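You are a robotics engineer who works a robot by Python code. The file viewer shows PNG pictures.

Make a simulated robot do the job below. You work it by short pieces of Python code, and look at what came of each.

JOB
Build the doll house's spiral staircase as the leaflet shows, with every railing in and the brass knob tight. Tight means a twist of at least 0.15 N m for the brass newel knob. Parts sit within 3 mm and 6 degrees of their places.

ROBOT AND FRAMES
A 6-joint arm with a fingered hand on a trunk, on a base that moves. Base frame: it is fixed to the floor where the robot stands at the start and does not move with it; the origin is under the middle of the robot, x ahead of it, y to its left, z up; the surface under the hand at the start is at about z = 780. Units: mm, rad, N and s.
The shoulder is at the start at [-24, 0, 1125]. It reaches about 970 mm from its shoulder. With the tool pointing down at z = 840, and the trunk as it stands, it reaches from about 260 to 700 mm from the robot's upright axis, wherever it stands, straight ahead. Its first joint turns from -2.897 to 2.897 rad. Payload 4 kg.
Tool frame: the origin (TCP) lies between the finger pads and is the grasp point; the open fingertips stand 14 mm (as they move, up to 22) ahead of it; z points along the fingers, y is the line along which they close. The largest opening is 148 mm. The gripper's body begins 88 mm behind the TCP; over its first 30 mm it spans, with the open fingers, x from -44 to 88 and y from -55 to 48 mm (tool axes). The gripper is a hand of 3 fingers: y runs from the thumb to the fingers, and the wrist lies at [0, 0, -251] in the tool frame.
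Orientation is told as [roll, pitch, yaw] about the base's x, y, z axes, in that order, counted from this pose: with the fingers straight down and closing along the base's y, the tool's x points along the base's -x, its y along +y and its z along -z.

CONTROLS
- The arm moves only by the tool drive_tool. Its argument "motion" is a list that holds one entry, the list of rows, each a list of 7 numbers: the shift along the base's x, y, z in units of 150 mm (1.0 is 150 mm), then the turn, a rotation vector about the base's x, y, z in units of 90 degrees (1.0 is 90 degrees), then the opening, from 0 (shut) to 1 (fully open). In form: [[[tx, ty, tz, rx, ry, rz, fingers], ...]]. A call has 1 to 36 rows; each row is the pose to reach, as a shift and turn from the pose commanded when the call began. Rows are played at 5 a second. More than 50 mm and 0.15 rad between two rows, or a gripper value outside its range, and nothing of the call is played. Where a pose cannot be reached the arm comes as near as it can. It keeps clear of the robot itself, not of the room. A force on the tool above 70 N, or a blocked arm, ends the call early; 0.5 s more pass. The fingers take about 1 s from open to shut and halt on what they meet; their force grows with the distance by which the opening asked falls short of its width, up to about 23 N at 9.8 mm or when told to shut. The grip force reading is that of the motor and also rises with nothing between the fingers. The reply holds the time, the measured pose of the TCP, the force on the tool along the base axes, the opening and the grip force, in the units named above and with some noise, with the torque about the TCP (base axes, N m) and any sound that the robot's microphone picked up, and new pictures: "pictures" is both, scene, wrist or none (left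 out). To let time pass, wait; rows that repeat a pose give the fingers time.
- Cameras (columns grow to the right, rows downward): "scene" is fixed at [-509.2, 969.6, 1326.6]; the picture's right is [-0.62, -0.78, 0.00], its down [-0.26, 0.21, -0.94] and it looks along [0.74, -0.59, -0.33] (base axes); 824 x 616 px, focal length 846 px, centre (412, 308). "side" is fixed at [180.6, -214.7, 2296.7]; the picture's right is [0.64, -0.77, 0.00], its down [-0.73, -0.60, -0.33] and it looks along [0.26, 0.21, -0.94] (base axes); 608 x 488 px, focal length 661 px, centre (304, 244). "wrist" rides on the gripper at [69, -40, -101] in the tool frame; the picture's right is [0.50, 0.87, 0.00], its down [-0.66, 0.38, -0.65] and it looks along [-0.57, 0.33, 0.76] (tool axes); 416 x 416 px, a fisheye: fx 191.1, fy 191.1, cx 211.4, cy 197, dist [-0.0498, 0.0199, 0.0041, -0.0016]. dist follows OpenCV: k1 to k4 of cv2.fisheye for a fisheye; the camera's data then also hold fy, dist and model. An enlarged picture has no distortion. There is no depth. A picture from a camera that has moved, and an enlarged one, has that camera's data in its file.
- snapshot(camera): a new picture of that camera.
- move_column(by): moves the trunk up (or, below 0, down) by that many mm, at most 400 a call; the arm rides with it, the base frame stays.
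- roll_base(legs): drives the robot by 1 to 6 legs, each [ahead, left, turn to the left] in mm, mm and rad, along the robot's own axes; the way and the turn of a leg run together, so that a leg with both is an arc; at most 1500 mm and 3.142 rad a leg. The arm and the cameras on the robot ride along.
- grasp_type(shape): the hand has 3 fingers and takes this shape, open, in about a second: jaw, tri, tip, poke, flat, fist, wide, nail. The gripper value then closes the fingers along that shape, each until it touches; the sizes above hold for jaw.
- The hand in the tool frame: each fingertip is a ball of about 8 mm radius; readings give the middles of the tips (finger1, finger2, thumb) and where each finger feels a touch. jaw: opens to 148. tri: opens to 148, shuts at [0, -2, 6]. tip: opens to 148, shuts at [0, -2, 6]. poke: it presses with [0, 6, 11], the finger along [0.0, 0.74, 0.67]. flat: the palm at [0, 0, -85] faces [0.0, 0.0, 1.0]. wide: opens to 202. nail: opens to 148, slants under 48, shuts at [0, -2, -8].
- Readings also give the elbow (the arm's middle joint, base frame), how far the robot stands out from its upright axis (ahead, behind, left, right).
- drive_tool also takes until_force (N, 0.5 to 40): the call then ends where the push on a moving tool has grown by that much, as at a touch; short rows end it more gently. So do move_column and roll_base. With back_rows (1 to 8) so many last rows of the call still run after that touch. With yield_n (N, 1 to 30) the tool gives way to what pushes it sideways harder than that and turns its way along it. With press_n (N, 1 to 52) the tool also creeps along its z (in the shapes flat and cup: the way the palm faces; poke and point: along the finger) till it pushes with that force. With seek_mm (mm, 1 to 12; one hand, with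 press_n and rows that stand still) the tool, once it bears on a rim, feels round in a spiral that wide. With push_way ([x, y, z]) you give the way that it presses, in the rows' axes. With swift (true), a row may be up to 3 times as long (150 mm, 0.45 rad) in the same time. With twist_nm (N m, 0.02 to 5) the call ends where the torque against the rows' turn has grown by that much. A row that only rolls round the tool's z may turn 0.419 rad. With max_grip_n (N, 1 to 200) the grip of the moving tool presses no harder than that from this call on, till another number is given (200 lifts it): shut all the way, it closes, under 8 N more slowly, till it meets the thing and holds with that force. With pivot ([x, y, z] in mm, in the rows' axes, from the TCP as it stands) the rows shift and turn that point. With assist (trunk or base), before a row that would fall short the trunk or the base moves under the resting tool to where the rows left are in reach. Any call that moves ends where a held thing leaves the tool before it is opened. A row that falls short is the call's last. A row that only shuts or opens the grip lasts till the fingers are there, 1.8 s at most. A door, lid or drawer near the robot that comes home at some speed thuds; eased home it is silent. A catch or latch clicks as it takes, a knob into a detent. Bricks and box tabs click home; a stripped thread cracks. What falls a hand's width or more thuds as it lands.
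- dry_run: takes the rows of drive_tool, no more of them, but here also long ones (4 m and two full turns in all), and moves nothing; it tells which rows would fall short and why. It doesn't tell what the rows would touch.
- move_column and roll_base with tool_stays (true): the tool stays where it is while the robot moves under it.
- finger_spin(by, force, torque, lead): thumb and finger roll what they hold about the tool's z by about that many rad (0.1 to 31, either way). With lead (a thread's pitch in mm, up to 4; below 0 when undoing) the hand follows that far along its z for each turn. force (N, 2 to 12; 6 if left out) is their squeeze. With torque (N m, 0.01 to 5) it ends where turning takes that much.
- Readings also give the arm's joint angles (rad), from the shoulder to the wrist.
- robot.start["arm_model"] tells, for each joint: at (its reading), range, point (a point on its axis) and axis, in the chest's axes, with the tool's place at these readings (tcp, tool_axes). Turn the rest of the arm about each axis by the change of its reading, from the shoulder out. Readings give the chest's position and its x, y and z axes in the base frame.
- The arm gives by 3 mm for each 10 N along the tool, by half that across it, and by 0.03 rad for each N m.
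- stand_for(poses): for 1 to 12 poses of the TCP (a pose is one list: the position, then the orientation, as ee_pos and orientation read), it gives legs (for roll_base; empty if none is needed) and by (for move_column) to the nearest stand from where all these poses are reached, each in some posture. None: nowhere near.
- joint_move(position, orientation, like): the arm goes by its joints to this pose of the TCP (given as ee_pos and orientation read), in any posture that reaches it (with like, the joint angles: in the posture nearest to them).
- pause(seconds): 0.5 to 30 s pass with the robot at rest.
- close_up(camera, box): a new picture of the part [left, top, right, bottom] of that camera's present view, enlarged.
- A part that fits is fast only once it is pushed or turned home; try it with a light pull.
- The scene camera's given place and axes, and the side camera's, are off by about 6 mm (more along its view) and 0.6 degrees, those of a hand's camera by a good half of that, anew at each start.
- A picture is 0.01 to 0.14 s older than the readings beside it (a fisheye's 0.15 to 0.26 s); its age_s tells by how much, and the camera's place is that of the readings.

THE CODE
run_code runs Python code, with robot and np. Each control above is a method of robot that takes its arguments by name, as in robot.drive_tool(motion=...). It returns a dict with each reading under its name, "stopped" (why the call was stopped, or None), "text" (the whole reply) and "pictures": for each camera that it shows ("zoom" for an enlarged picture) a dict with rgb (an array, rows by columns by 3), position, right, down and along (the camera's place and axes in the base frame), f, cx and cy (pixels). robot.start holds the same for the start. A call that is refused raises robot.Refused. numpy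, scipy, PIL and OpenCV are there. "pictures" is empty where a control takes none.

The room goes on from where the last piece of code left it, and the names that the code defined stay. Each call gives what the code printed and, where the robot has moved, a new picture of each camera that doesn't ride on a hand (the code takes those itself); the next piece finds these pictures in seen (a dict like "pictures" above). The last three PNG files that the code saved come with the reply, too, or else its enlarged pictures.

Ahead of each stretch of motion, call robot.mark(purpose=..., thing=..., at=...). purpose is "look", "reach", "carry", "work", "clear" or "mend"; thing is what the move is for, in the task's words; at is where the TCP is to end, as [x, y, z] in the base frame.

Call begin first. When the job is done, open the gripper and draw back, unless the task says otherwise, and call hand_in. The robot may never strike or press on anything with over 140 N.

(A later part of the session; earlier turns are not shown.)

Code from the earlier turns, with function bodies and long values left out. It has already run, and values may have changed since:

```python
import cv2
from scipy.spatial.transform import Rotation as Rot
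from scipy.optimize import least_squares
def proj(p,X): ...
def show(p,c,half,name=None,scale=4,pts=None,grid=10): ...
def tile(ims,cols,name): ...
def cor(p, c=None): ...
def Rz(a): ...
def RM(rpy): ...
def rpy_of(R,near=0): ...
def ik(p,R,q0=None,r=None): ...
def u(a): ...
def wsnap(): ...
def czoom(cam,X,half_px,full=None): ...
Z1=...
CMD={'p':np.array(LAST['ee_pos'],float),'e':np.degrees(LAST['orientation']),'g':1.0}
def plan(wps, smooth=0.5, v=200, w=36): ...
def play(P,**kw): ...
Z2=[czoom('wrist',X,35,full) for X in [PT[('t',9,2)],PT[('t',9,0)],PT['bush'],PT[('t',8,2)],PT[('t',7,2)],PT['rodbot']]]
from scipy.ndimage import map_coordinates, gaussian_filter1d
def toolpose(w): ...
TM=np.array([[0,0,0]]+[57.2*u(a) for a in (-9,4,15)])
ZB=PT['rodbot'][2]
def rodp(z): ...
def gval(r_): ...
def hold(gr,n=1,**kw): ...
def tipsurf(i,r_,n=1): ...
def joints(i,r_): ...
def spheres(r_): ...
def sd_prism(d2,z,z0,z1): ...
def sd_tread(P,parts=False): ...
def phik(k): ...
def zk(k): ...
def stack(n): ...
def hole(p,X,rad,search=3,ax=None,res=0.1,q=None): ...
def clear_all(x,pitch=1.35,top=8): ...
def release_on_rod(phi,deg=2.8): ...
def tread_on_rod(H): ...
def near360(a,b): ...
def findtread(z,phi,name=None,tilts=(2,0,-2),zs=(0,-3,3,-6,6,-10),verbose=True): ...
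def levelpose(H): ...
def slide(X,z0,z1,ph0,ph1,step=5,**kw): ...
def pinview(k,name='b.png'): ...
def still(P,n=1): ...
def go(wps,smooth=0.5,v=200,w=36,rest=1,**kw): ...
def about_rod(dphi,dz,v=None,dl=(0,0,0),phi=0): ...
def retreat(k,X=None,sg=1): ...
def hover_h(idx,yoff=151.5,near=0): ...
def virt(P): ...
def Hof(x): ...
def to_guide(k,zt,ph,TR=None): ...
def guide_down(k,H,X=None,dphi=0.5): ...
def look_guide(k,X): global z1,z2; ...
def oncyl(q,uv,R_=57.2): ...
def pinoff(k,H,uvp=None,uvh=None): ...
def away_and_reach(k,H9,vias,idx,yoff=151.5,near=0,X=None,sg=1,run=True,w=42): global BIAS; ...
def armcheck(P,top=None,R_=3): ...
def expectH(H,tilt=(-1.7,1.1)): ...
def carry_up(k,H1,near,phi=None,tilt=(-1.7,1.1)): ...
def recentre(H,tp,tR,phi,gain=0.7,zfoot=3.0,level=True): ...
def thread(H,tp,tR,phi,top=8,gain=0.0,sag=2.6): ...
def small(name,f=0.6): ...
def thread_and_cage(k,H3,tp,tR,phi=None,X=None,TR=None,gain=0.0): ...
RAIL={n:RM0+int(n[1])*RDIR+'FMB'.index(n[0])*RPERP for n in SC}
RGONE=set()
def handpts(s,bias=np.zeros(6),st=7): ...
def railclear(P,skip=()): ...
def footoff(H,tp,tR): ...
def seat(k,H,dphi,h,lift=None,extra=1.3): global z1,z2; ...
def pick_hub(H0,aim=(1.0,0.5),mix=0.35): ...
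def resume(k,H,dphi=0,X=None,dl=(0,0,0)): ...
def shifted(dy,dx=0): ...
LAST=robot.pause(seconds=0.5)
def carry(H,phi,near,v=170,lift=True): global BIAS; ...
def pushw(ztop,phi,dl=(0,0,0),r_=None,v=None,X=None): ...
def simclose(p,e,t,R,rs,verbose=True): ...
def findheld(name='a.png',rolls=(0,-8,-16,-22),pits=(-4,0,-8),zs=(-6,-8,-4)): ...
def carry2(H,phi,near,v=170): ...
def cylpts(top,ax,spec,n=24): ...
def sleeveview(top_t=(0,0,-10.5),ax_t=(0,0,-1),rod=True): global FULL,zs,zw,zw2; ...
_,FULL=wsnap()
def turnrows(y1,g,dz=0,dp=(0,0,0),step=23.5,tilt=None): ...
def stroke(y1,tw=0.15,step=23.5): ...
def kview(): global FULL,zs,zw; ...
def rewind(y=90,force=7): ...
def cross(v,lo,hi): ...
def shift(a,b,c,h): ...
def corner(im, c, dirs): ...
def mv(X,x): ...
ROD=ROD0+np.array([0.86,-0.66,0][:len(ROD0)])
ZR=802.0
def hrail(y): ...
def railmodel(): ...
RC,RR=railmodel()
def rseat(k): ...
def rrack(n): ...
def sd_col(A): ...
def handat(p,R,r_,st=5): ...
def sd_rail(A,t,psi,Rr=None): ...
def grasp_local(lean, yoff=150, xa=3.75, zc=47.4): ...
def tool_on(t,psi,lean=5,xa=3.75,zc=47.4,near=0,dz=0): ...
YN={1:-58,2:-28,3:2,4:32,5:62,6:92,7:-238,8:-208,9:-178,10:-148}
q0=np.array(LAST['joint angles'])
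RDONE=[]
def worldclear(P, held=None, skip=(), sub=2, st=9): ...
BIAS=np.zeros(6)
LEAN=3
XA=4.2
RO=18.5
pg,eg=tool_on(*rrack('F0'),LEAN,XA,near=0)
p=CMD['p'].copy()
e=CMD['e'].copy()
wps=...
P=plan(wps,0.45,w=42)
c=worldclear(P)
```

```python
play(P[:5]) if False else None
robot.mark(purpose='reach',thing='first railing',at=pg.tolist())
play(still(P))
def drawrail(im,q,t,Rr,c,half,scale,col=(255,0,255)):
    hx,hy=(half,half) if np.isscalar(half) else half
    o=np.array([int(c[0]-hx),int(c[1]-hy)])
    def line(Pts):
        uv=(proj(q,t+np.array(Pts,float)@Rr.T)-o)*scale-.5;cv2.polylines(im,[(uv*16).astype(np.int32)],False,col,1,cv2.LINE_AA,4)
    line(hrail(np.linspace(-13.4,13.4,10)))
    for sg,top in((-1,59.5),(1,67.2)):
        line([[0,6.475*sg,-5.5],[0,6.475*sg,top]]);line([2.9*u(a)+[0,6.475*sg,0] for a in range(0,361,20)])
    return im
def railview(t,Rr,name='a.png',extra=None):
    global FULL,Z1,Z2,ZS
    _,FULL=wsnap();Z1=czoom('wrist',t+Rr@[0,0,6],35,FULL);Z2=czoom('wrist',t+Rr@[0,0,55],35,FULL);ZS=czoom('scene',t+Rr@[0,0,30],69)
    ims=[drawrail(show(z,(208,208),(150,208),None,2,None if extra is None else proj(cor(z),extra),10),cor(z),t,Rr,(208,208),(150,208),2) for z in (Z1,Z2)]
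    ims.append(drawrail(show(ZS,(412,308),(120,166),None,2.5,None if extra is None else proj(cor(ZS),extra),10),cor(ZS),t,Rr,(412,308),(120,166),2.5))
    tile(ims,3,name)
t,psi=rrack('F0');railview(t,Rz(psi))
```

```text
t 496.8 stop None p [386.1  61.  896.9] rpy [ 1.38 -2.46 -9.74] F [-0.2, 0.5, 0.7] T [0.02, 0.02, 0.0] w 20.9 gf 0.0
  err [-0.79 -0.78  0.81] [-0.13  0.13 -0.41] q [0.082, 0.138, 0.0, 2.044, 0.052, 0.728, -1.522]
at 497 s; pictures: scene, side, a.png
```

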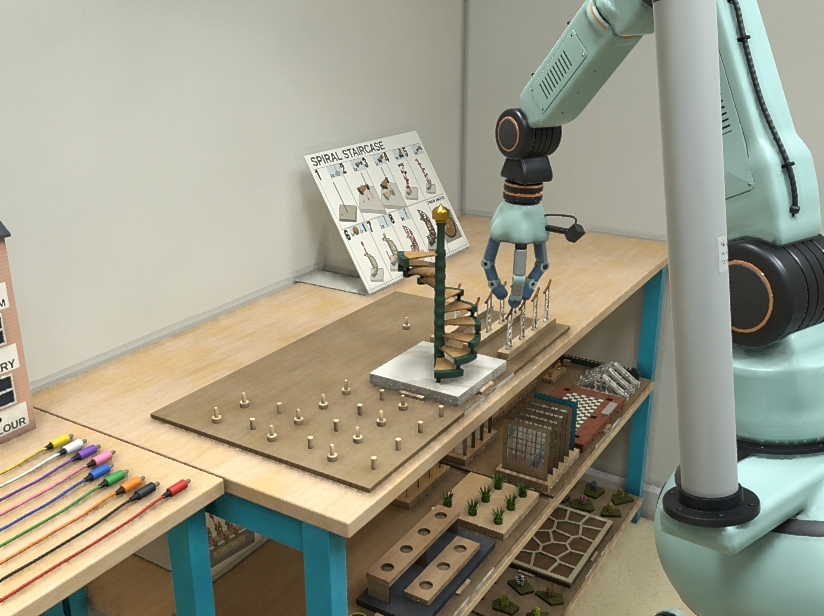

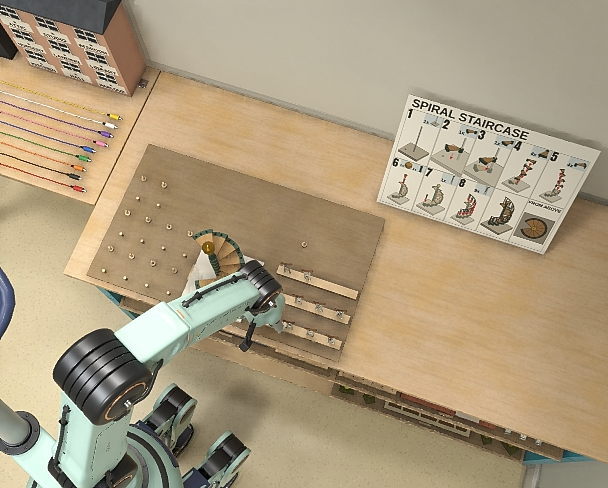

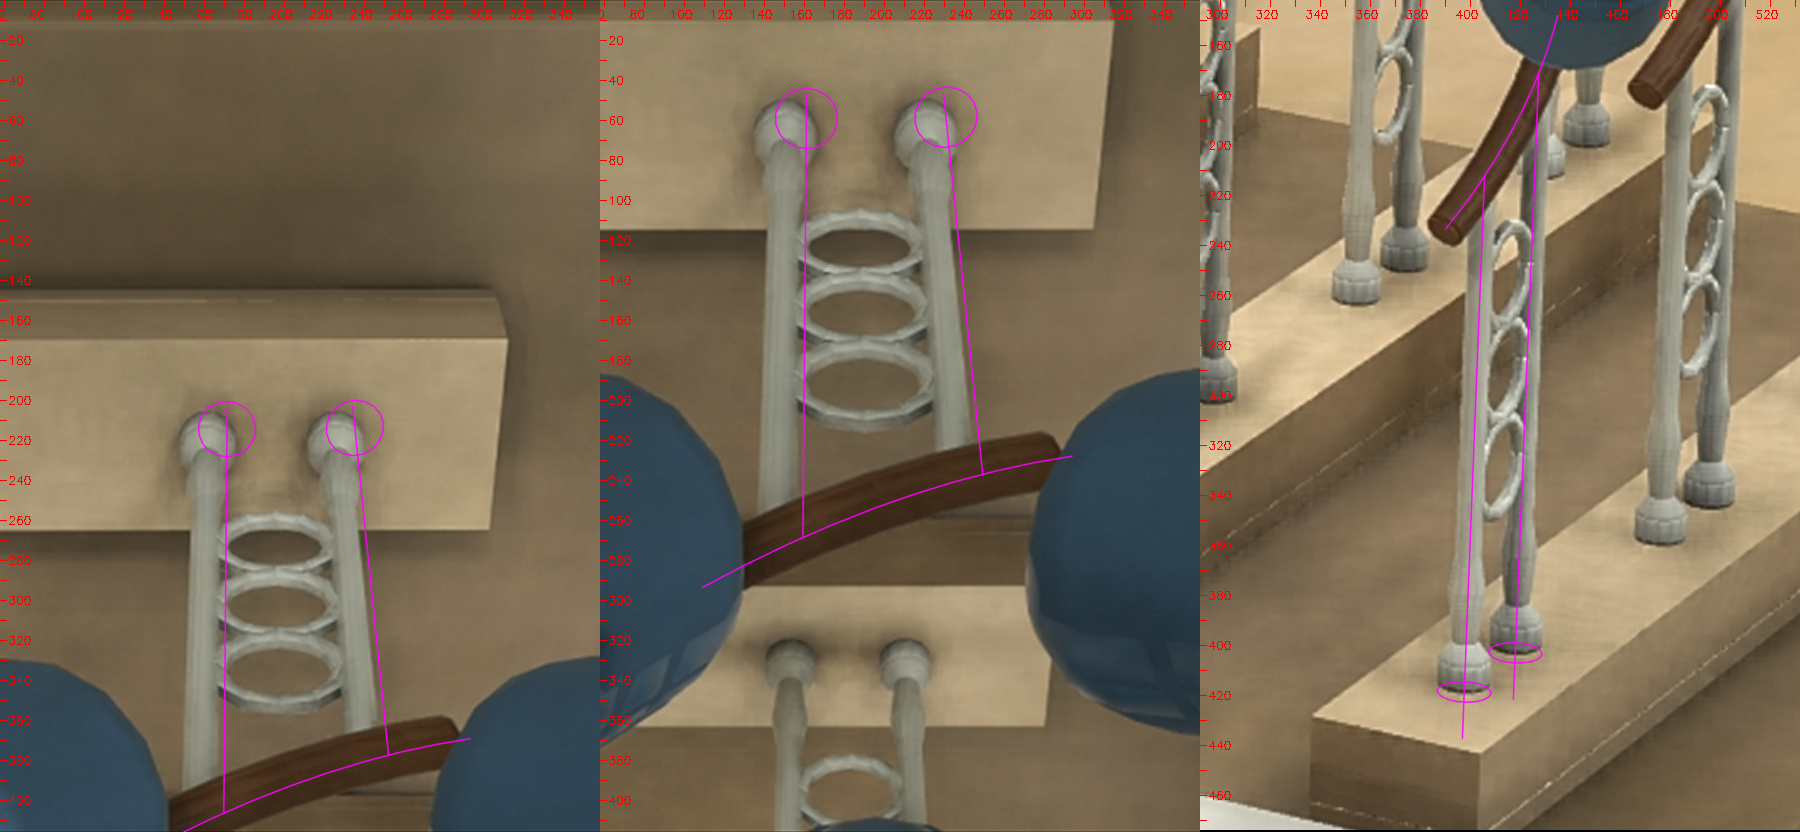

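```python
GP=dict(s=6.475,pr=1.35,br=2.9,hz=62.4,hs=0.597,hx=0.4,hr=2.1,rz=34.6,rp=11.9,rR=5.4,rr=0.6)
def rsamples(G,pins=False):
    # (point, axis, radius, side signs) of the railing's round parts
    S=[];ez=np.array([0,0,1.])
    for sg,top in((-1,54),(1,60)):
        S+=[(np.array([0,G['s']*sg,z]),ez,G['pr'],sd,0) for z in np.arange(16,top,1.5) for sd in(1,-1)]
        S+=[(np.array([0,G['s']*sg,z]),ez,G['br'],sd,1) for z in (0.6,1.0,1.4,1.8,2.2) for sd in(1,-1)]
        S+=[(np.array([0,G['s']*sg,0.1])+G['br']*u(a),u(a+90),0.01,u(a),2) for a in range(-66,67,12)]
        if pins: S+=[(np.array([0,G['s']*sg,z]),ez,G.get('nr',1.7),sd,5) for z in (-3.6,-3.2,-2.8) for sd in(1,-1)]
    for y in np.linspace(-12,12,21):
        a=np.array([-y/57.2,1,G['hs']]);S+=[(np.array([G['hx']-y*y/114.4,y,G['hz']+G['hs']*y]),a/np.linalg.norm(a),G['hr'],sd,3) for sd in(1,-1)]
    for j in(-1,0,1):
        for a in list(range(-42,43,14))+list(range(138,223,14)):
            d=np.array([0,np.sin(np.radians(a)),np.cos(np.radians(a))]);tg=np.array([0,d[2],-d[1]]);P_=np.array([0,0,G['rz']+j*G['rp']])+G['rR']*d
            S+=[(P_,tg,G['rr'],-d,4)]
            if j*d[2]>0: S+=[(P_,tg,G['rr'],d,4)]
    return S
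def rsil(S,t,Rr,cam):
    X=np.array([s[0] for s in S])@Rr.T+t;A=np.array([s[1] for s in S])@Rr.T;N=np.cross(A,X-cam);N/=np.linalg.norm(N,axis=1)[:,None]
    sg=np.array([s[3] if np.isscalar(s[3]) else np.sign(N[i]@(Rr@s[3])) for i,s in enumerate(S)]);N*=sg[:,None]
    return X+N*np.array([s[2] for s in S])[:,None],N
def edges(q,S,t,Rr,w):
    lab=q.setdefault('lab',cv2.GaussianBlur(cv2.cvtColor(q['rgb'].astype(np.float32)/255,cv2.COLOR_RGB2Lab),(0,0),0.7))
    X,N=rsil(S,t,Rr,q['position']);uv=proj(q,X);nv=proj(q,X+0.1*N)-uv;sc=np.linalg.norm(nv,axis=1)/0.1;nv/=sc[:,None]*0.1
    H_,W_=lab.shape[:2];out=[];ss=np.arange(-w-0.35,w+0.351,0.05)
    for i in range(len(S)):
        pts=uv[i]+nv[i]*(ss*sc[i])[:,None]-.5
        if pts.min()<2 or pts[:,0].max()>W_-3 or pts[:,1].max()>H_-3: continue
        v=np.stack([map_coordinates(lab[...,c],[pts[:,1],pts[:,0]],order=1) for c in range(3)],1)
        if (v[:,2]<-7).mean()>0.1: continue
        # how much like the railing: grey for the metal, red-brown for the handrail
        if S[i][4]==3: like=v[:,1]*2-0.6*v[:,0]
        else: like=0.6*v[:,0]-1.2*np.hypot(v[:,1]+1,v[:,2]-7)
        g=-gaussian_filter1d(like,2.2,order=1)/0.05;k=7+np.argmax(g[7:-7])
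        if k in(7,len(g)-8) or g[k]<14: continue
        dk=.5*(g[k-1]-g[k+1])/(g[k-1]-2*g[k]+g[k+1]);out.append((i,uv[i]+nv[i]*(ss[k]+dk*0.05)*sc[i],nv[i],sc[i]))
    return out
def railfit(views,t,Rr,G=None,free=(),ws=(2.2,1.2,0.6,0.45),prior=(3,3,3,4,4,4),offs=False,pins=False,verbose=True):
    G=dict(GP if G is None else G);qs=[cor(v) for v in views];t0,R0_=t.copy(),Rr.copy();x=np.r_[np.zeros(9),[G[k] for k in free]];c0=np.array([0,0,45.])
    def st(x):
        R_=R0_@Rot.from_rotvec(np.radians(x[3:6])).as_matrix();return t0+R0_@c0+x[:3]-R_@c0,R_,{**G,**dict(zip(free,x[9:]))}
    ex=lambda x,v:(x[6:9] if offs and v['cam']!='wrist' else 0)
    for w in ws:
        t,Rr,Gx=st(x);S=rsamples(Gx,pins);E=[edges(q,S,t+ex(x,v),Rr,w) for q,v in zip(qs,views)]
        def f(x):
            t,Rr,Gx=st(x);S=rsamples(Gx,pins) if free else S0;r_=[]
            for q,v,e_ in zip(qs,views,E):
                if not e_: continue
                X,_=rsil([S[i[0]] for i in e_],t+ex(x,v),Rr,q['position'])
                r_.append(((proj(q,X)-np.array([i[1] for i in e_]))*np.array([i[2] for i in e_])).sum(1)/np.array([i[3] for i in e_])/max(0.06,w*0.15))
            return np.r_[np.concatenate(r_),x[:6]/prior,x[6:9]/2,(x[9:]-np.array([G[k] for k in free]))/1]
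        S0=S;s_=least_squares(f,x,loss='cauchy',x_scale=1,diff_step=None);x=s_.x
    t,Rr,Gx=st(x);n=sum(len(e_) for e_ in E);res=s_.fun[:n]*max(0.06,w*0.15)
    global RF;RF=(E,qs,S)
    if verbose: print('  railfit n',[len(e_) for e_ in E],'by part',np.bincount([S[i[0]][4] for e_ in E for i in e_],minlength=6),'median',np.median(np.abs(res)).round(3),'inliers',(np.abs(res)<0.15).mean().round(2),'offs',x[6:9] if offs else '')
    return t,Rr,Gx
t,psi=rrack('F0');t=t+[0,0,1]
tp,tR=toolpose(FULL);t=t+Rz(psi)@[0,1.9,0]
t1,R1,G1=railfit([Z1,Z2],t,Rz(psi),ws=(1.6,1.0,0.6));print(t1,Rot.from_matrix(R1).as_euler('xyz',degrees=True))
t2,R2,G2=railfit([Z1,Z2,ZS],t1,R1,free=('pr','br','hz','hs','hx','hr','rz','rp','rR','rr'),offs=True,ws=(2,1.4,1.0,0.6,0.45));print(t2,Rot.from_matrix(R2).as_euler('xyz',degrees=True),{k:round(float(v),2) for k,v in G2.items()})
def fitshow(views,name='a.png',half=((150,208),(150,208),(120,166)),scale=(2,2,2.5)):
    E,qs,S=RF;ims=[]
    for v,e_,h,s in zip(views,E,half,scale):
        c=(v['rgb'].shape[1]//2,v['rgb'].shape[0]//2);ims.append(show(v,c,h,None,s,np.array([i[1] for i in e_]) if e_ else None,10))
    tile(ims,len(ims),name)
fitshow([Z1,Z2,ZS])
```

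```text
railfit n [200, 211] by part [164  40  48  65  94   0] median 0.054 inliers 0.75 offs 
[392.49  61.77 803.18] [   0.13    0.62 -159.49]
  railfit n [208, 218, 175] by part [236  48  63  99 155   0] median 0.035 inliers 0.94 offs [-3.03  3.37  1.33]
[392.42  61.77 803.01] [   0.11    0.14 -159.89] {'s': 6.47, 'pr': 1.38, 'br': 2.78, 'hz': 61.69, 'hs': 0.61, 'hx': 0.22, 'hr': 2.11, 'rz': 33.81, 'rp': 11.07, 'rR': 5.25, 'rr': 0.79}
at 497 s; pictures: a.png
```

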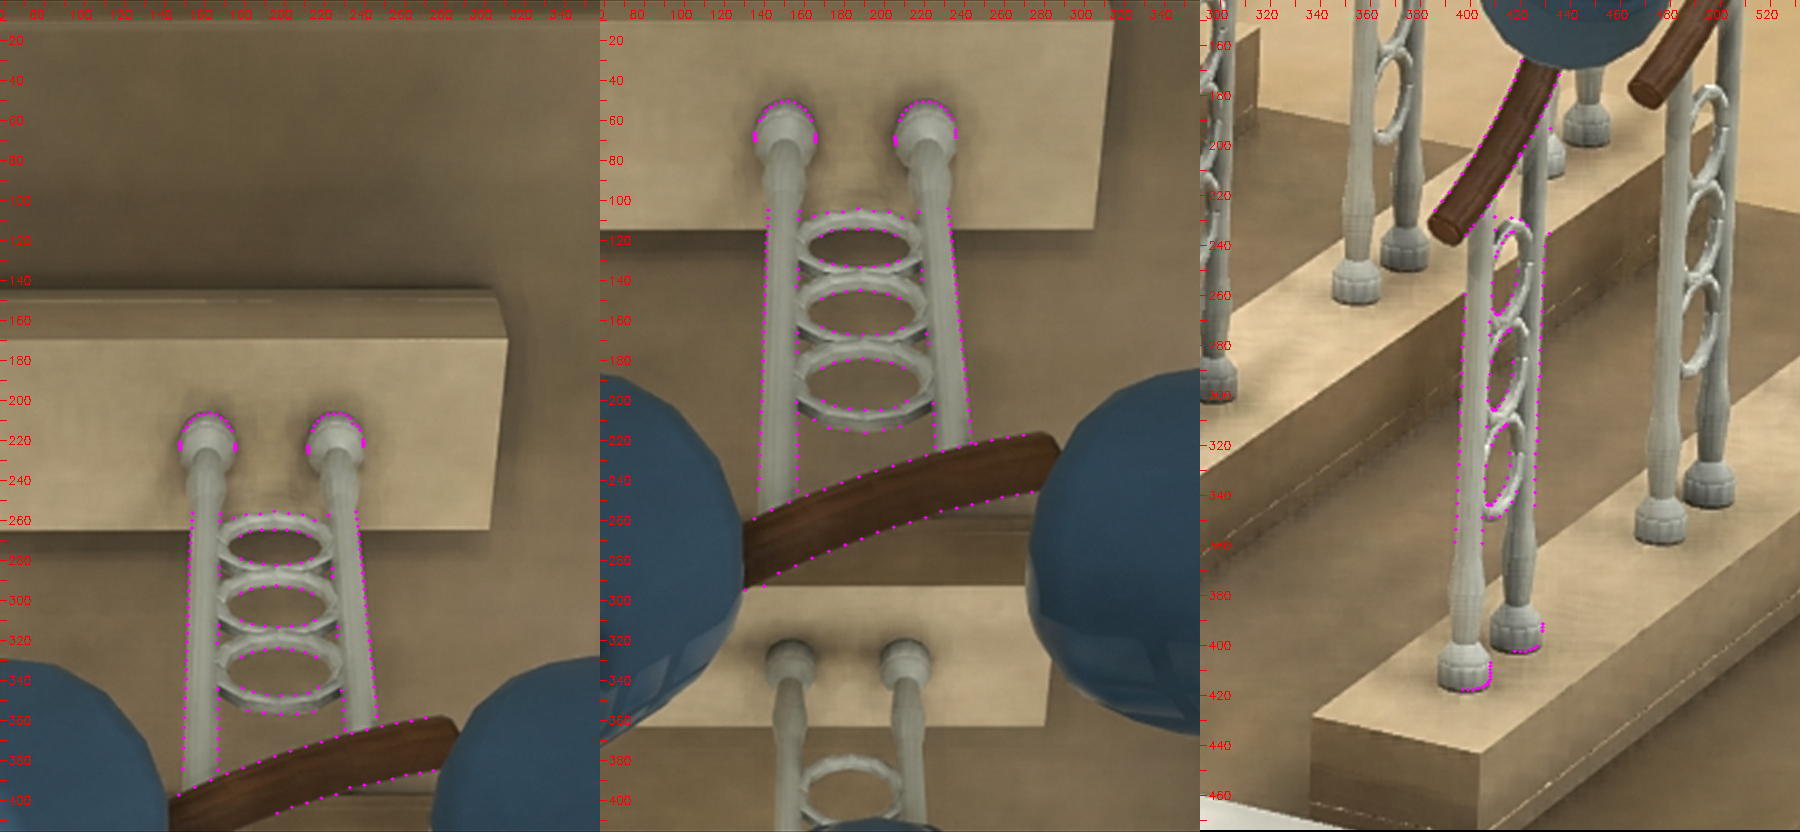

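```python
GP={k:float(v) for k,v in G2.items()};GP['hx']=0.3;ZR=803.0;ZC=44.9
def hrail(y): return np.stack([0.3-y**2/114.4,y,61.7+0.6*y],-1)
def railmodel():
    S=[(p,2.1) for p in hrail(np.linspace(-12.5,12.5,19))]
    for sg,top in((-1,57.8),(1,65.6)):
        S+=[(np.array([0,6.475*sg,z]),1.38) for z in np.arange(6,top,1.2)]+[(np.array([0,6.475*sg,2.6]),2.8)]+[(np.array([0,6.475*sg,z]),1.7) for z in(-1,-2.5,-4.5)]
    return np.array([s[0] for s in S]),np.array([s[1] for s in S])
RC,RR=railmodel()
def inrail(t,Rr):
    # the tips' middle and the tool's lean, told in the railing's frame; and the railing in the tool's frame
    tp,tR=toolpose(FULL);c=Rr.T@(tp+tR@[0,0,4.7]-t);E_=Rot.from_matrix(Rr.T@tR@RM([0,0,150]).T).as_euler('xyz',degrees=True)
    print('  grip centre in railing',c,'roll,lean,yaw',E_);return (tR.T@(t-tp),tR.T@Rr)
Hr=inrail(t2,R2);tp,tR=toolpose(FULL)
pg,eg=tool_on(t2,200.4,LEAN,XA,ZC,near=0);d=pg-tp;de=eg-rpy_of(tR,0);print(d,de)
P=plan([(CMD['p']+d*[1,1,0.2],CMD['e']+de*0.7,None,25),(CMD['p']+d,CMD['e']+de*0.7,None,25)],0.25);print(worldclear(P).min(0))
r=play(still(P),until_force=2.5)
railview(t2,R2,'b.png');t3,R3,_=railfit([Z1,Z2],t2,R2);Hr=inrail(t3,R3);print(t3,Rot.from_matrix(R3).as_euler('xyz',degrees=True));railview(t3,R3,'b.png')
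```

```text
grip centre in railing [ 4.34 -0.09 88.78] roll,lean,yaw [0.05 2.71 0.16]
[  0.41  -0.15 -43.87] [ 0.21 -0.06  0.12]
[92.17 51.77 47.    4.2 ]
t 499.5 stop None p [386.4  62.2 853.6] rpy [ 1.38 -2.46 -9.74] F [-0.8, -0.2, 0.6] T [0.02, 0.0, -0.02] w 20.9 gf 0.1
  err [-0.91  0.57  1.38] [-0.27  0.17 -0.49] q [0.079, 0.223, 0.0, 2.073, 0.059, 0.611, -1.527]
  railfit n [155, 160] by part [149  20  23  24  99   0] median 0.036 inliers 0.95 offs 
  grip centre in railing [ 2.94  0.19 43.88] roll,lean,yaw [0.06 2.69 0.25]
[391.78  63.52 802.77] [  -0.02    0.27 -160.  ]
at 499 s; pictures: scene, side, b.png
```

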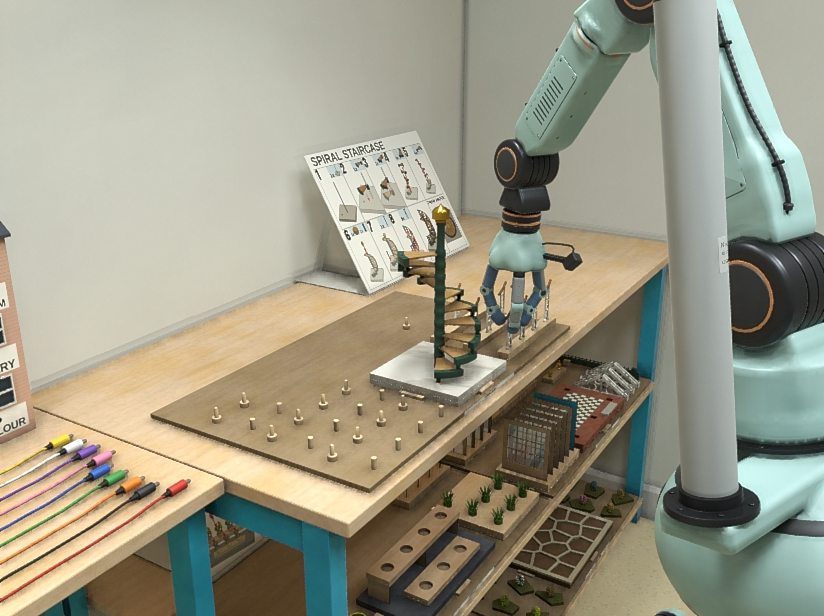

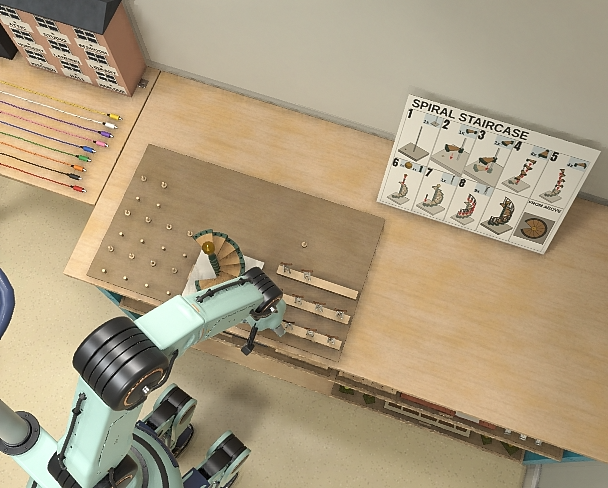

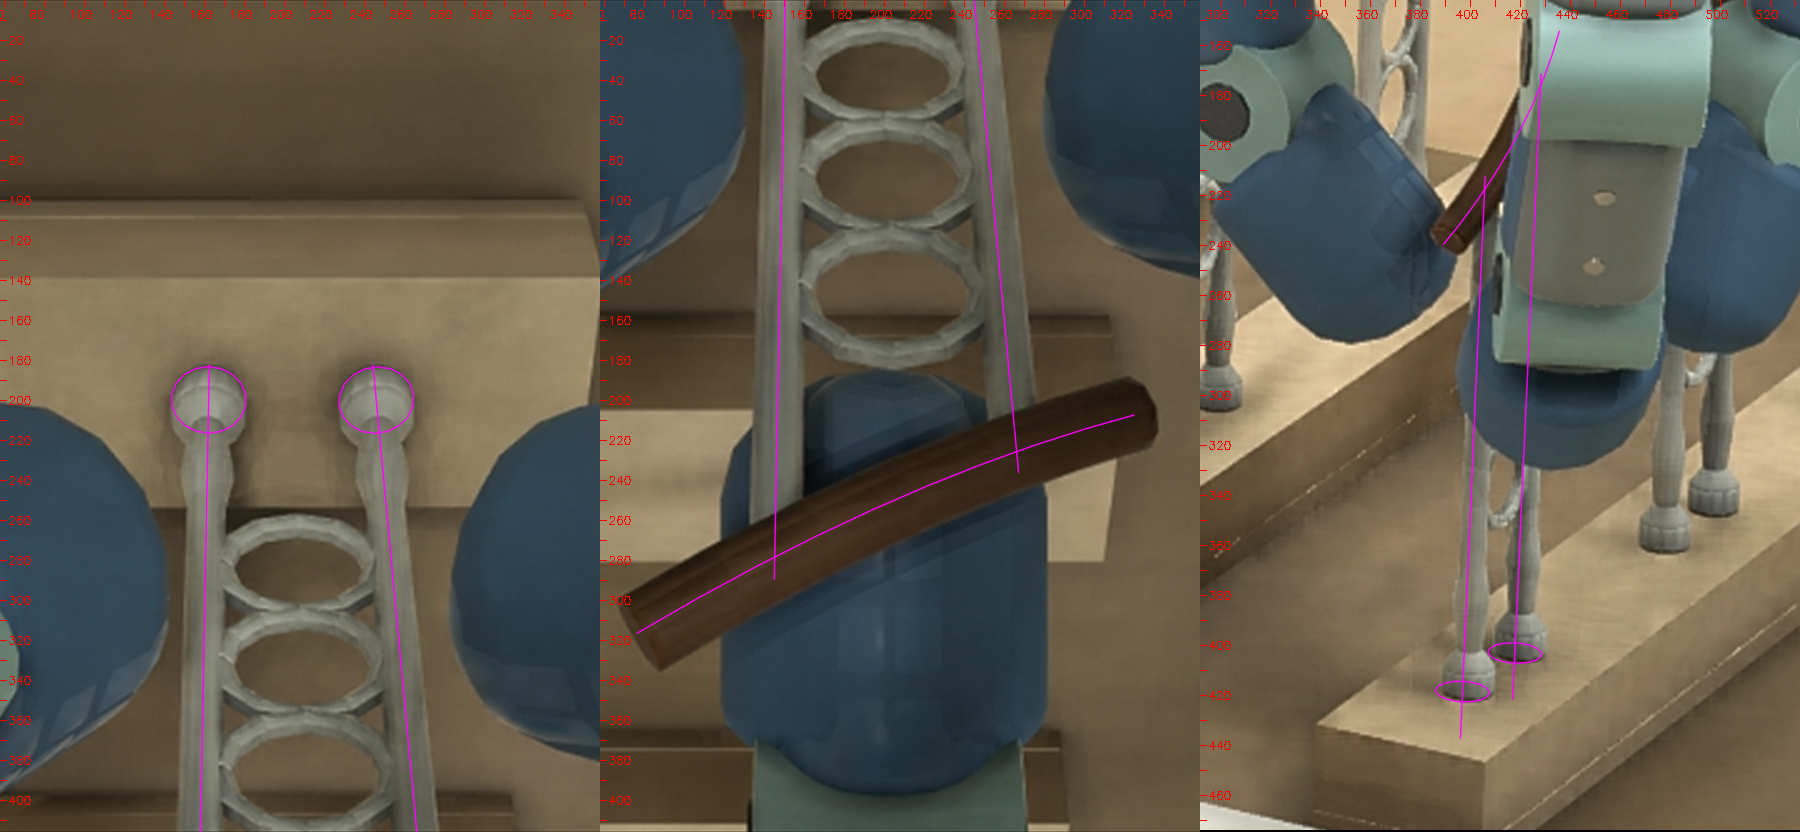

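```python
hold(gval(9.0),max_grip_n=5);print(LAST.get('touch'),LAST['fingertips'])
def heldfit(H,name='a.png',pins=False,ws=(2.2,1.2,0.6,0.45),extra=None):
    global Z1,Z2,FULL
    _,FULL=wsnap();tp,tR=toolpose(FULL);t,Rr=tp+tR@H[0],tR@H[1]
    Z1=czoom('wrist',t+Rr@[0,0,6],35,FULL);Z2=czoom('wrist',t+Rr@[0,0,55],35,FULL)
    t,Rr,_=railfit([Z1,Z2],t,Rr,pins=pins,ws=ws);H=inrail(t,Rr);print('  railing at',t,Rot.from_matrix(Rr).as_euler('xyz',degrees=True))
    if name: railview(t,Rr,name,extra)
    return H
Hr=heldfit(Hr)
T=LAST.get('touch') or [None]*3;print([None if x is None else ((np.array(x)-Hr[0])@Hr[1]).round(1) for x in T],[((np.array(x)-Hr[0])@Hr[1]).round(1) for x in LAST['fingertips']])
```

```text
t 500.7 stop None p [386.4  62.2 853.6] rpy [ 1.38 -2.46 -9.74] F [0.1, 0.6, 0.0] T [0.01, 0.01, 0.01] w 0.0 gf 5.3
  err [-0.91  0.57  1.38] [-0.27  0.17 -0.49] q [0.079, 0.223, 0.0, 2.073, 0.059, 0.611, -1.527]
[None, [-3.8, 3.5, 6.1], [-1.3, -1.4, 6.0]] [[7.5, 4.4, 5.6], [-8.6, 6.5, 5.8], [0.5, -7.6, 6.1]]
  railfit n [51, 36] by part [12 20 24 21 10  0] median 0.04 inliers 0.95 offs 
  grip centre in railing [ 3.57  0.93 42.98] roll,lean,yaw [-0.5   3.53 -1.81]
  railing at [391.62  63.91 803.63] [   0.53   -0.58 -157.98]
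[None, array([-1.6, -0.1, 41.9]), array([ 3.1,  2.8, 41.7])] [array([ 7.6, -6.8, 41.9]), array([-7.2, -0.1, 42.6]), array([ 7.9,  7.1, 41.3])]
at 501 s; pictures: scene, side, a.png
```

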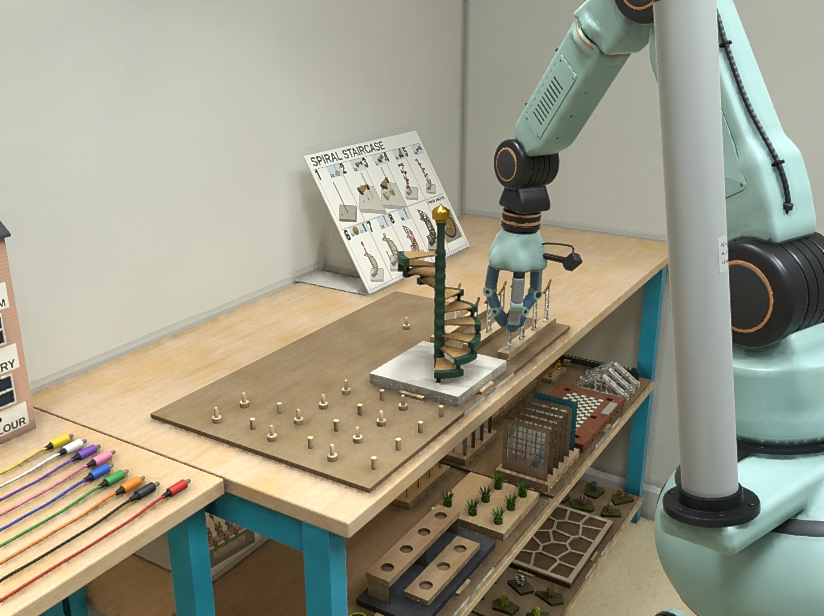

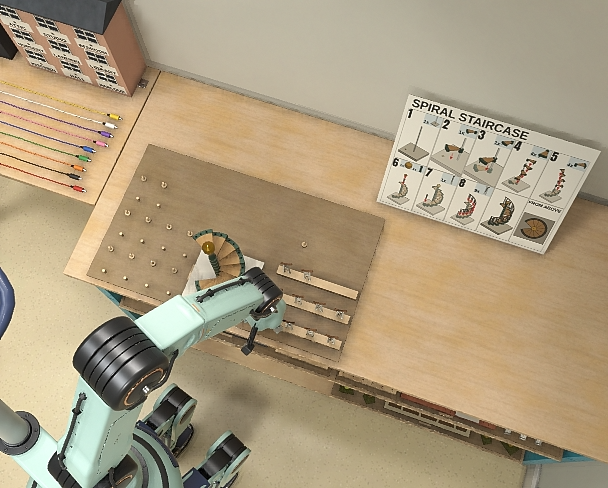

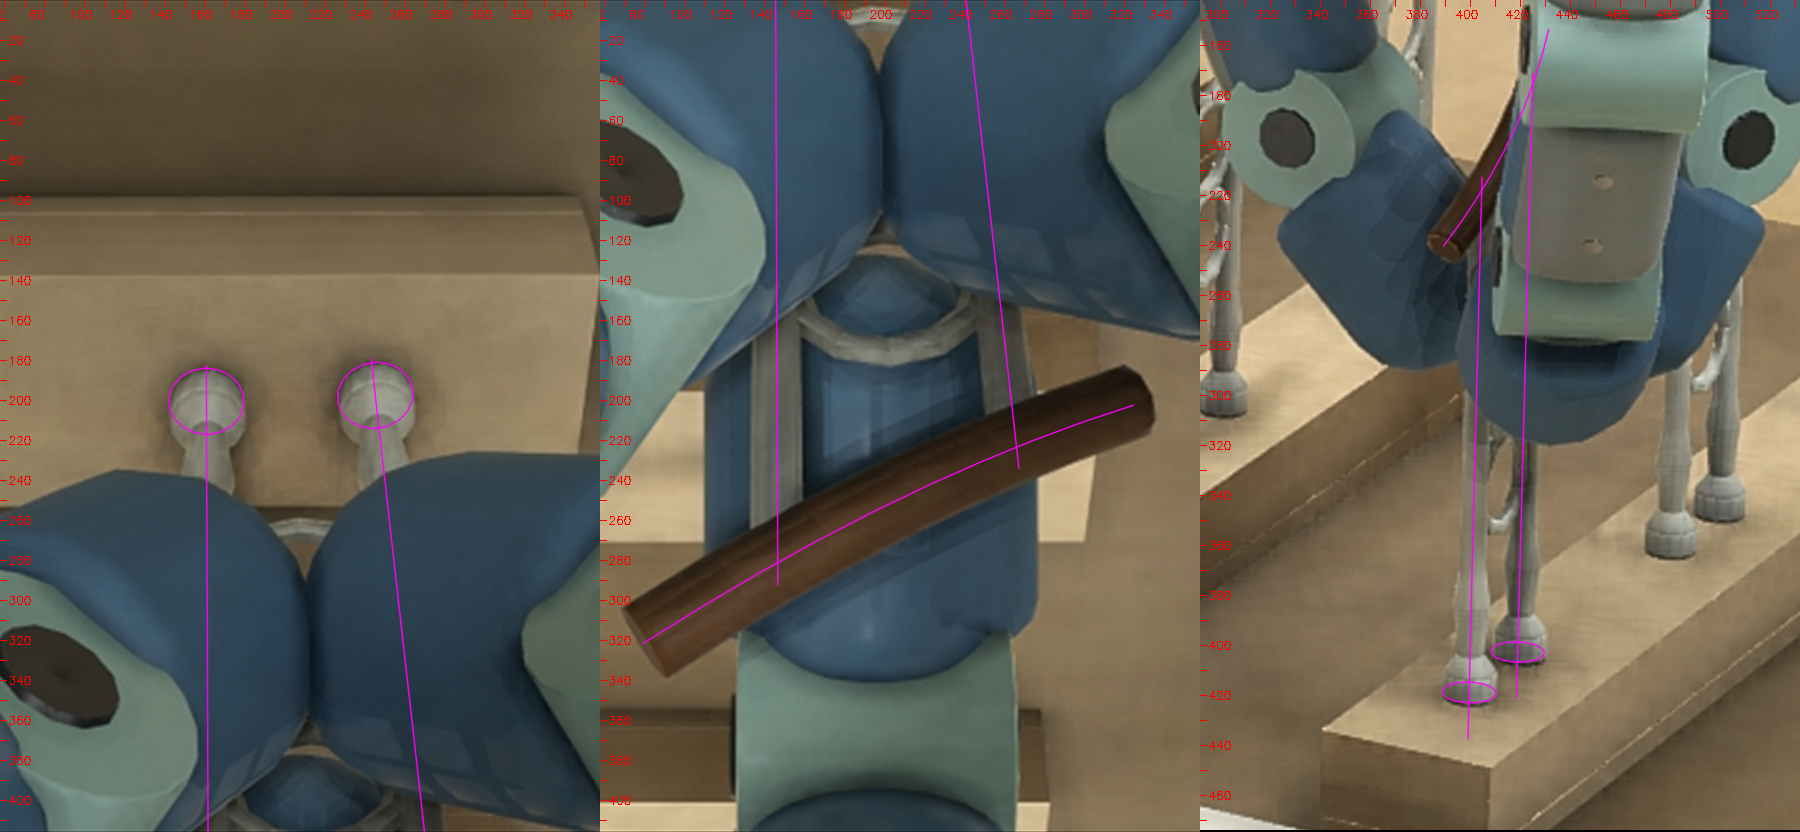

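```python
t,psi=rseat(1)
robot.mark(purpose='carry',thing='first railing',at=tool_on(t,psi,4,3.6,43,near=-58)[0].tolist())
p=CMD['p'].copy()
r=go([(p+[0,0,7],None,None,14),(p+[0,0,18],None,None,25)],0.2,until_force=4)
print(LAST.get('touch'),LAST['fingertips']);Hr=heldfit(Hr)
```

```text
t 502.4 stop None p [387.4  60.7 871.1] rpy [ 1.38 -2.46 -9.74] F [0.1, 0.3, 0.3] T [-0.01, -0.03, 0.06] w 0.0 gf 5.0
  err [ 0.09 -0.93  0.88] [-0.27  0.17 -0.49] q [0.08, 0.188, 0.0, 2.059, 0.056, 0.66, -1.525]
[None, [-4.5, 2.4, 5.9], [-1.2, -2.1, 6.2]] [[7.5, 4.4, 5.6], [-9.4, 6.0, 6.9], [0.5, -7.6, 6.1]]
  railfit n [44, 32] by part [ 6 20 20 23  7  0] median 0.04 inliers 0.86 offs 
  grip centre in railing [ 3.62  1.53 43.06] roll,lean,yaw [ 0.07  3.46 -2.01]
  railing at [391.19  64.21 823.7 ] [   0.13   -0.54 -157.58]
at 502 s; pictures: scene, side, a.png
```

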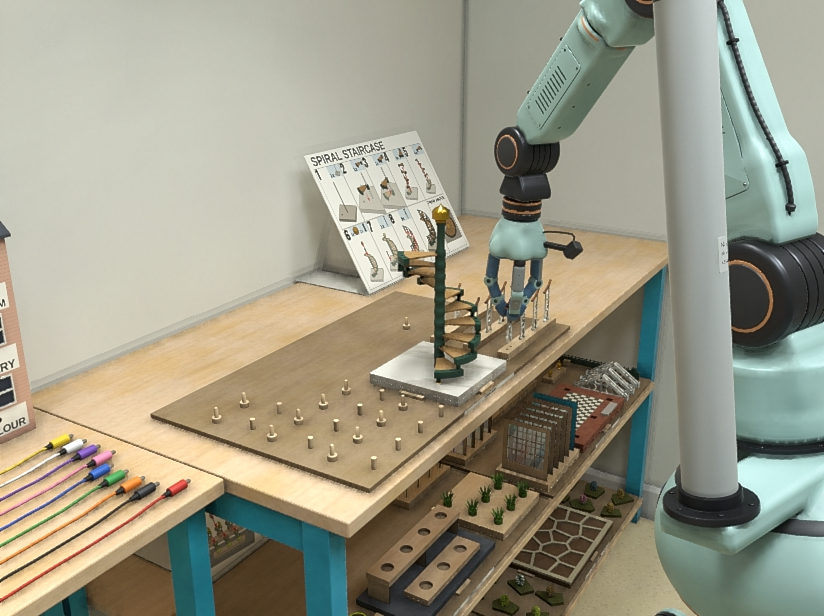

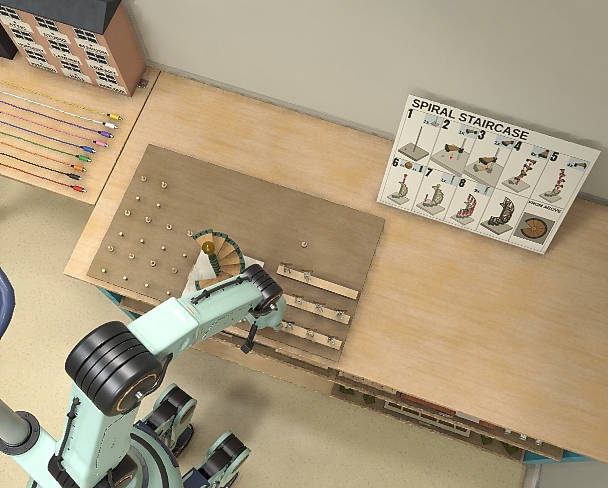

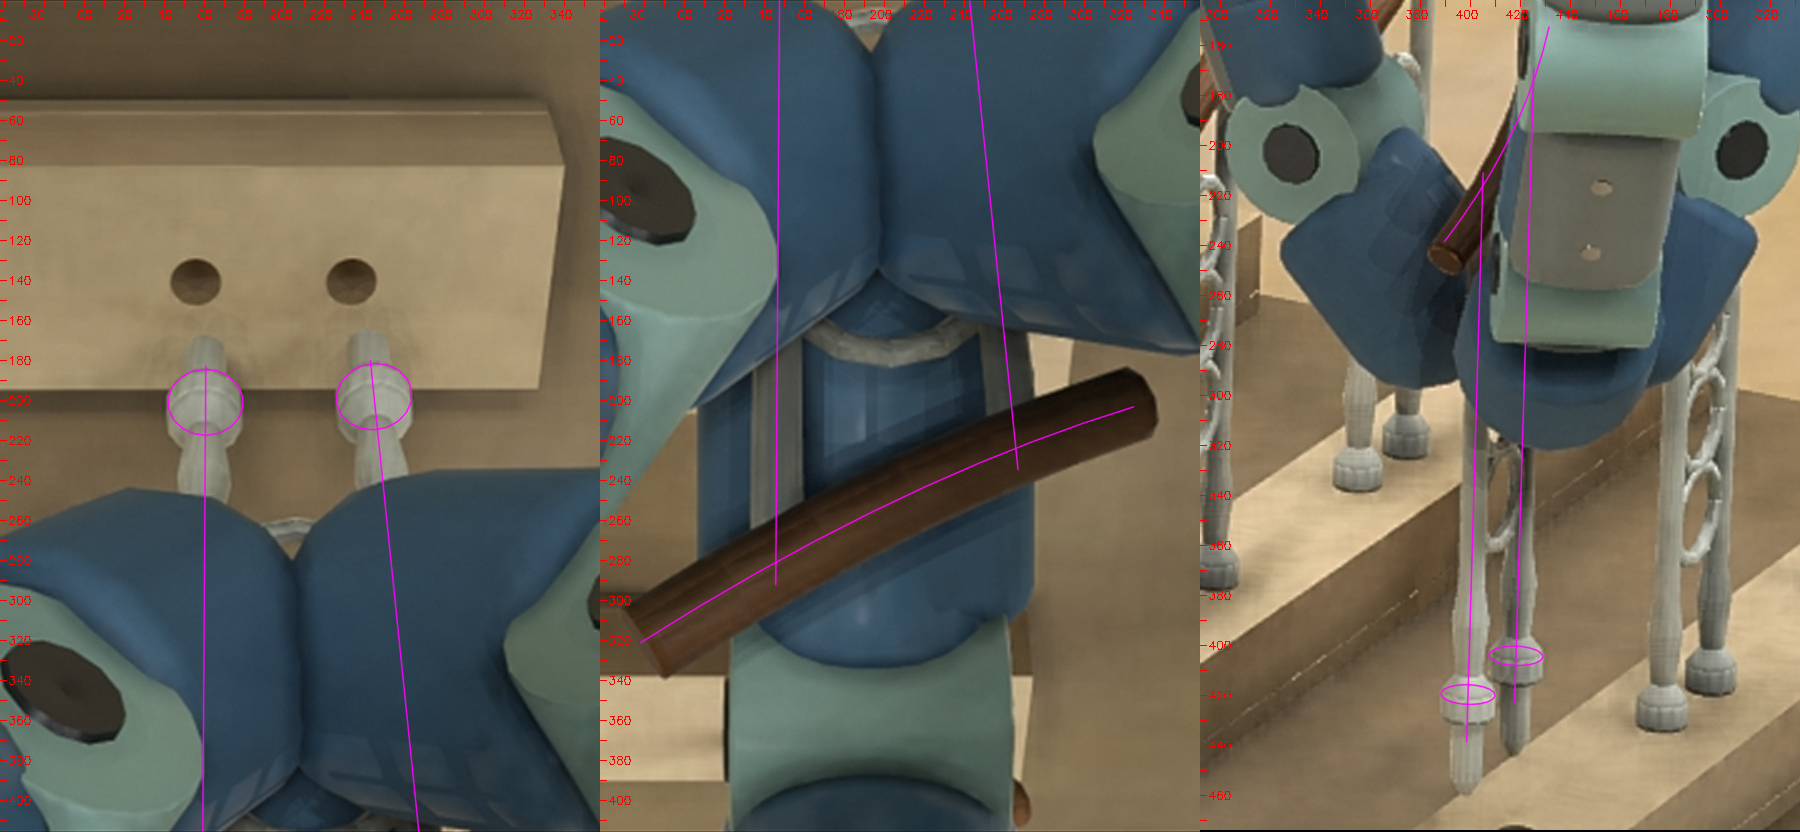

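```python
PL=8.8;GP['nr']=1.65
def railmodel():
    S=[(p,2.1) for p in hrail(np.linspace(-12.5,12.5,19))]
    for sg,top in((-1,57.8),(1,65.6)):
        S+=[(np.array([0,6.475*sg,z]),1.38) for z in np.arange(6,top,1.2)]+[(np.array([0,6.475*sg,2.6]),2.8)]+[(np.array([0,6.475*sg,z]),1.65) for z in(-1,-2.5,-4,-5.5,-7.15)]
    return np.array([s[0] for s in S]),np.array([s[1] for s in S])
RC,RR=railmodel();RGONE.add('F0')
def tool_rail(t,Rr,H,near):
    R=Rr@H[1].T;return t-R@H[0],rpy_of(R,near)
def rail_target(k,dz,tilt=0,dr=0):
    t,psi=rseat(k);Rr=Rz(psi)@Rot.from_euler('y',tilt,degrees=True).as_matrix()
    return t+[0,0,dz-PL]+dr*u(psi)+Rr@[0,0,PL],Rr
def carry_rail(k,H,vias,tilt=0,near=None,dz=PL+3.5,v=170,w=42,run=True):
    near=YN[k] if near is None else near
    p1,e1=tool_rail(*rail_target(k,dz,tilt),H,near);p2,e2=tool_rail(*rail_target(k,dz+9,tilt,16),H,near)
    e=CMD['e'].copy();pts=[CMD['p']]+[rodp(z)+R_*u(a) for a,R_,z in vias]+[p2];L=np.cumsum([0]+[np.linalg.norm(b-a) for a,b in zip(pts[:-1],pts[1:])])
    wps=[(pt,e+(e2-e)*min(1,l/L[-1]*1.04),None) for pt,l in zip(pts[1:],L[1:])]+[(p1+[0,0,3],e1,None,55),(p1,e1,None,25)]
    P=plan(wps,0.45,v=v,w=w);c=worldclear(P,H);o,Q=armcheck(P);print(len(P),'least: col, treads, set, rack, held-stair, held-rails',c.min(0).round(1),'before the last 5',c[:-5].min(0).round(1))
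    if run and c[:-5].min()>6 and c.min()>1 and o[:,1].max()<1 and np.abs(Q[:,6]).max()<2.97 and o[:,0].min()>15: play(still(P));return True
    print(c.T.round(0));return False
def holesee(k,H,name='a.png'):
    # the two holes in the wrist picture, against the pins' tips
    tp,tR=toolpose(FULL);t,Rr=tp+tR@H[0],tR@H[1];q=cor(Z1);Xh=[rodp(zk(k))+Rz(phik(k))@TM[j] for j in (1,2)];out=[]
    for X in Xh:
        h=hole(Z1,X,1.95,3,q=q);out.append(h)
        if h is not None: print('  hole',h[0].round(1),round(float(h[2]),2),'seen-known',((h[1]-X)@Rz(phik(k)-2.5)).round(2))
    return out
if carry_rail(1,Hr,[(262,140,895),(235,112,925),(195,92,925)],tilt=0.5):
    print(LAST.get('touch'),LAST['fingertips']);Xh=np.array([rodp(zk(1))+Rz(phik(1))@TM[j] for j in (1,2)]);Hr=heldfit(Hr,extra=Xh,pins=True);hs=holesee(1,Hr)
```

```text
arm-rod 55.0 ik res 0.0 q min [-0.44 -0.06  0.    2.07 -0.21  0.66 -1.5 ] max [0.08 0.17 0.   2.23 0.06 0.73 0.06]
12 least: col, treads, set, rack, held-stair, held-rails [ 5.2  5.2 47.  20.3  2.7 30.7] before the last 5 [31.2 31.2 47.  20.3 14.6 30.7]
t 505.3 stop None p [339.  234.8 887.5] rpy [  2.06  -3.27 -60.33] F [-0.1, 0.0, -0.2] T [-0.01, 0.01, -0.02] w 0.0 gf 5.3
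  err [-0.14 -0.44  1.62] [ 0.13  0.19 -0.33] q [-0.417, 0.126, 0.0, 2.124, -0.204, 0.688, 0.047]
[None, [-4.5, 2.5, 5.7], [-1.7, -2.2, 5.9]] [[7.5, 4.4, 5.6], [-8.8, 5.9, 6.1], [0.5, -7.6, 6.1]]
  railfit n [40, 36] by part [ 7 14 10 24  9 12] median 0.041 inliers 0.7 offs 
  grip centre in railing [ 4.02  1.67 43.61] roll,lean,yaw [-0.17  3.94 -0.22]
  railing at [343.89 235.21 838.57] [ -0.08  -0.03 149.83]
  hole [245.2 156.9] 0.96 seen-known [ 0.09 -1.46  0.  ]
  hole [165.9 159.8] 0.92 seen-known [ 0.2  -1.47  0.  ]
at 505 s; pictures: scene, side, a.png
```

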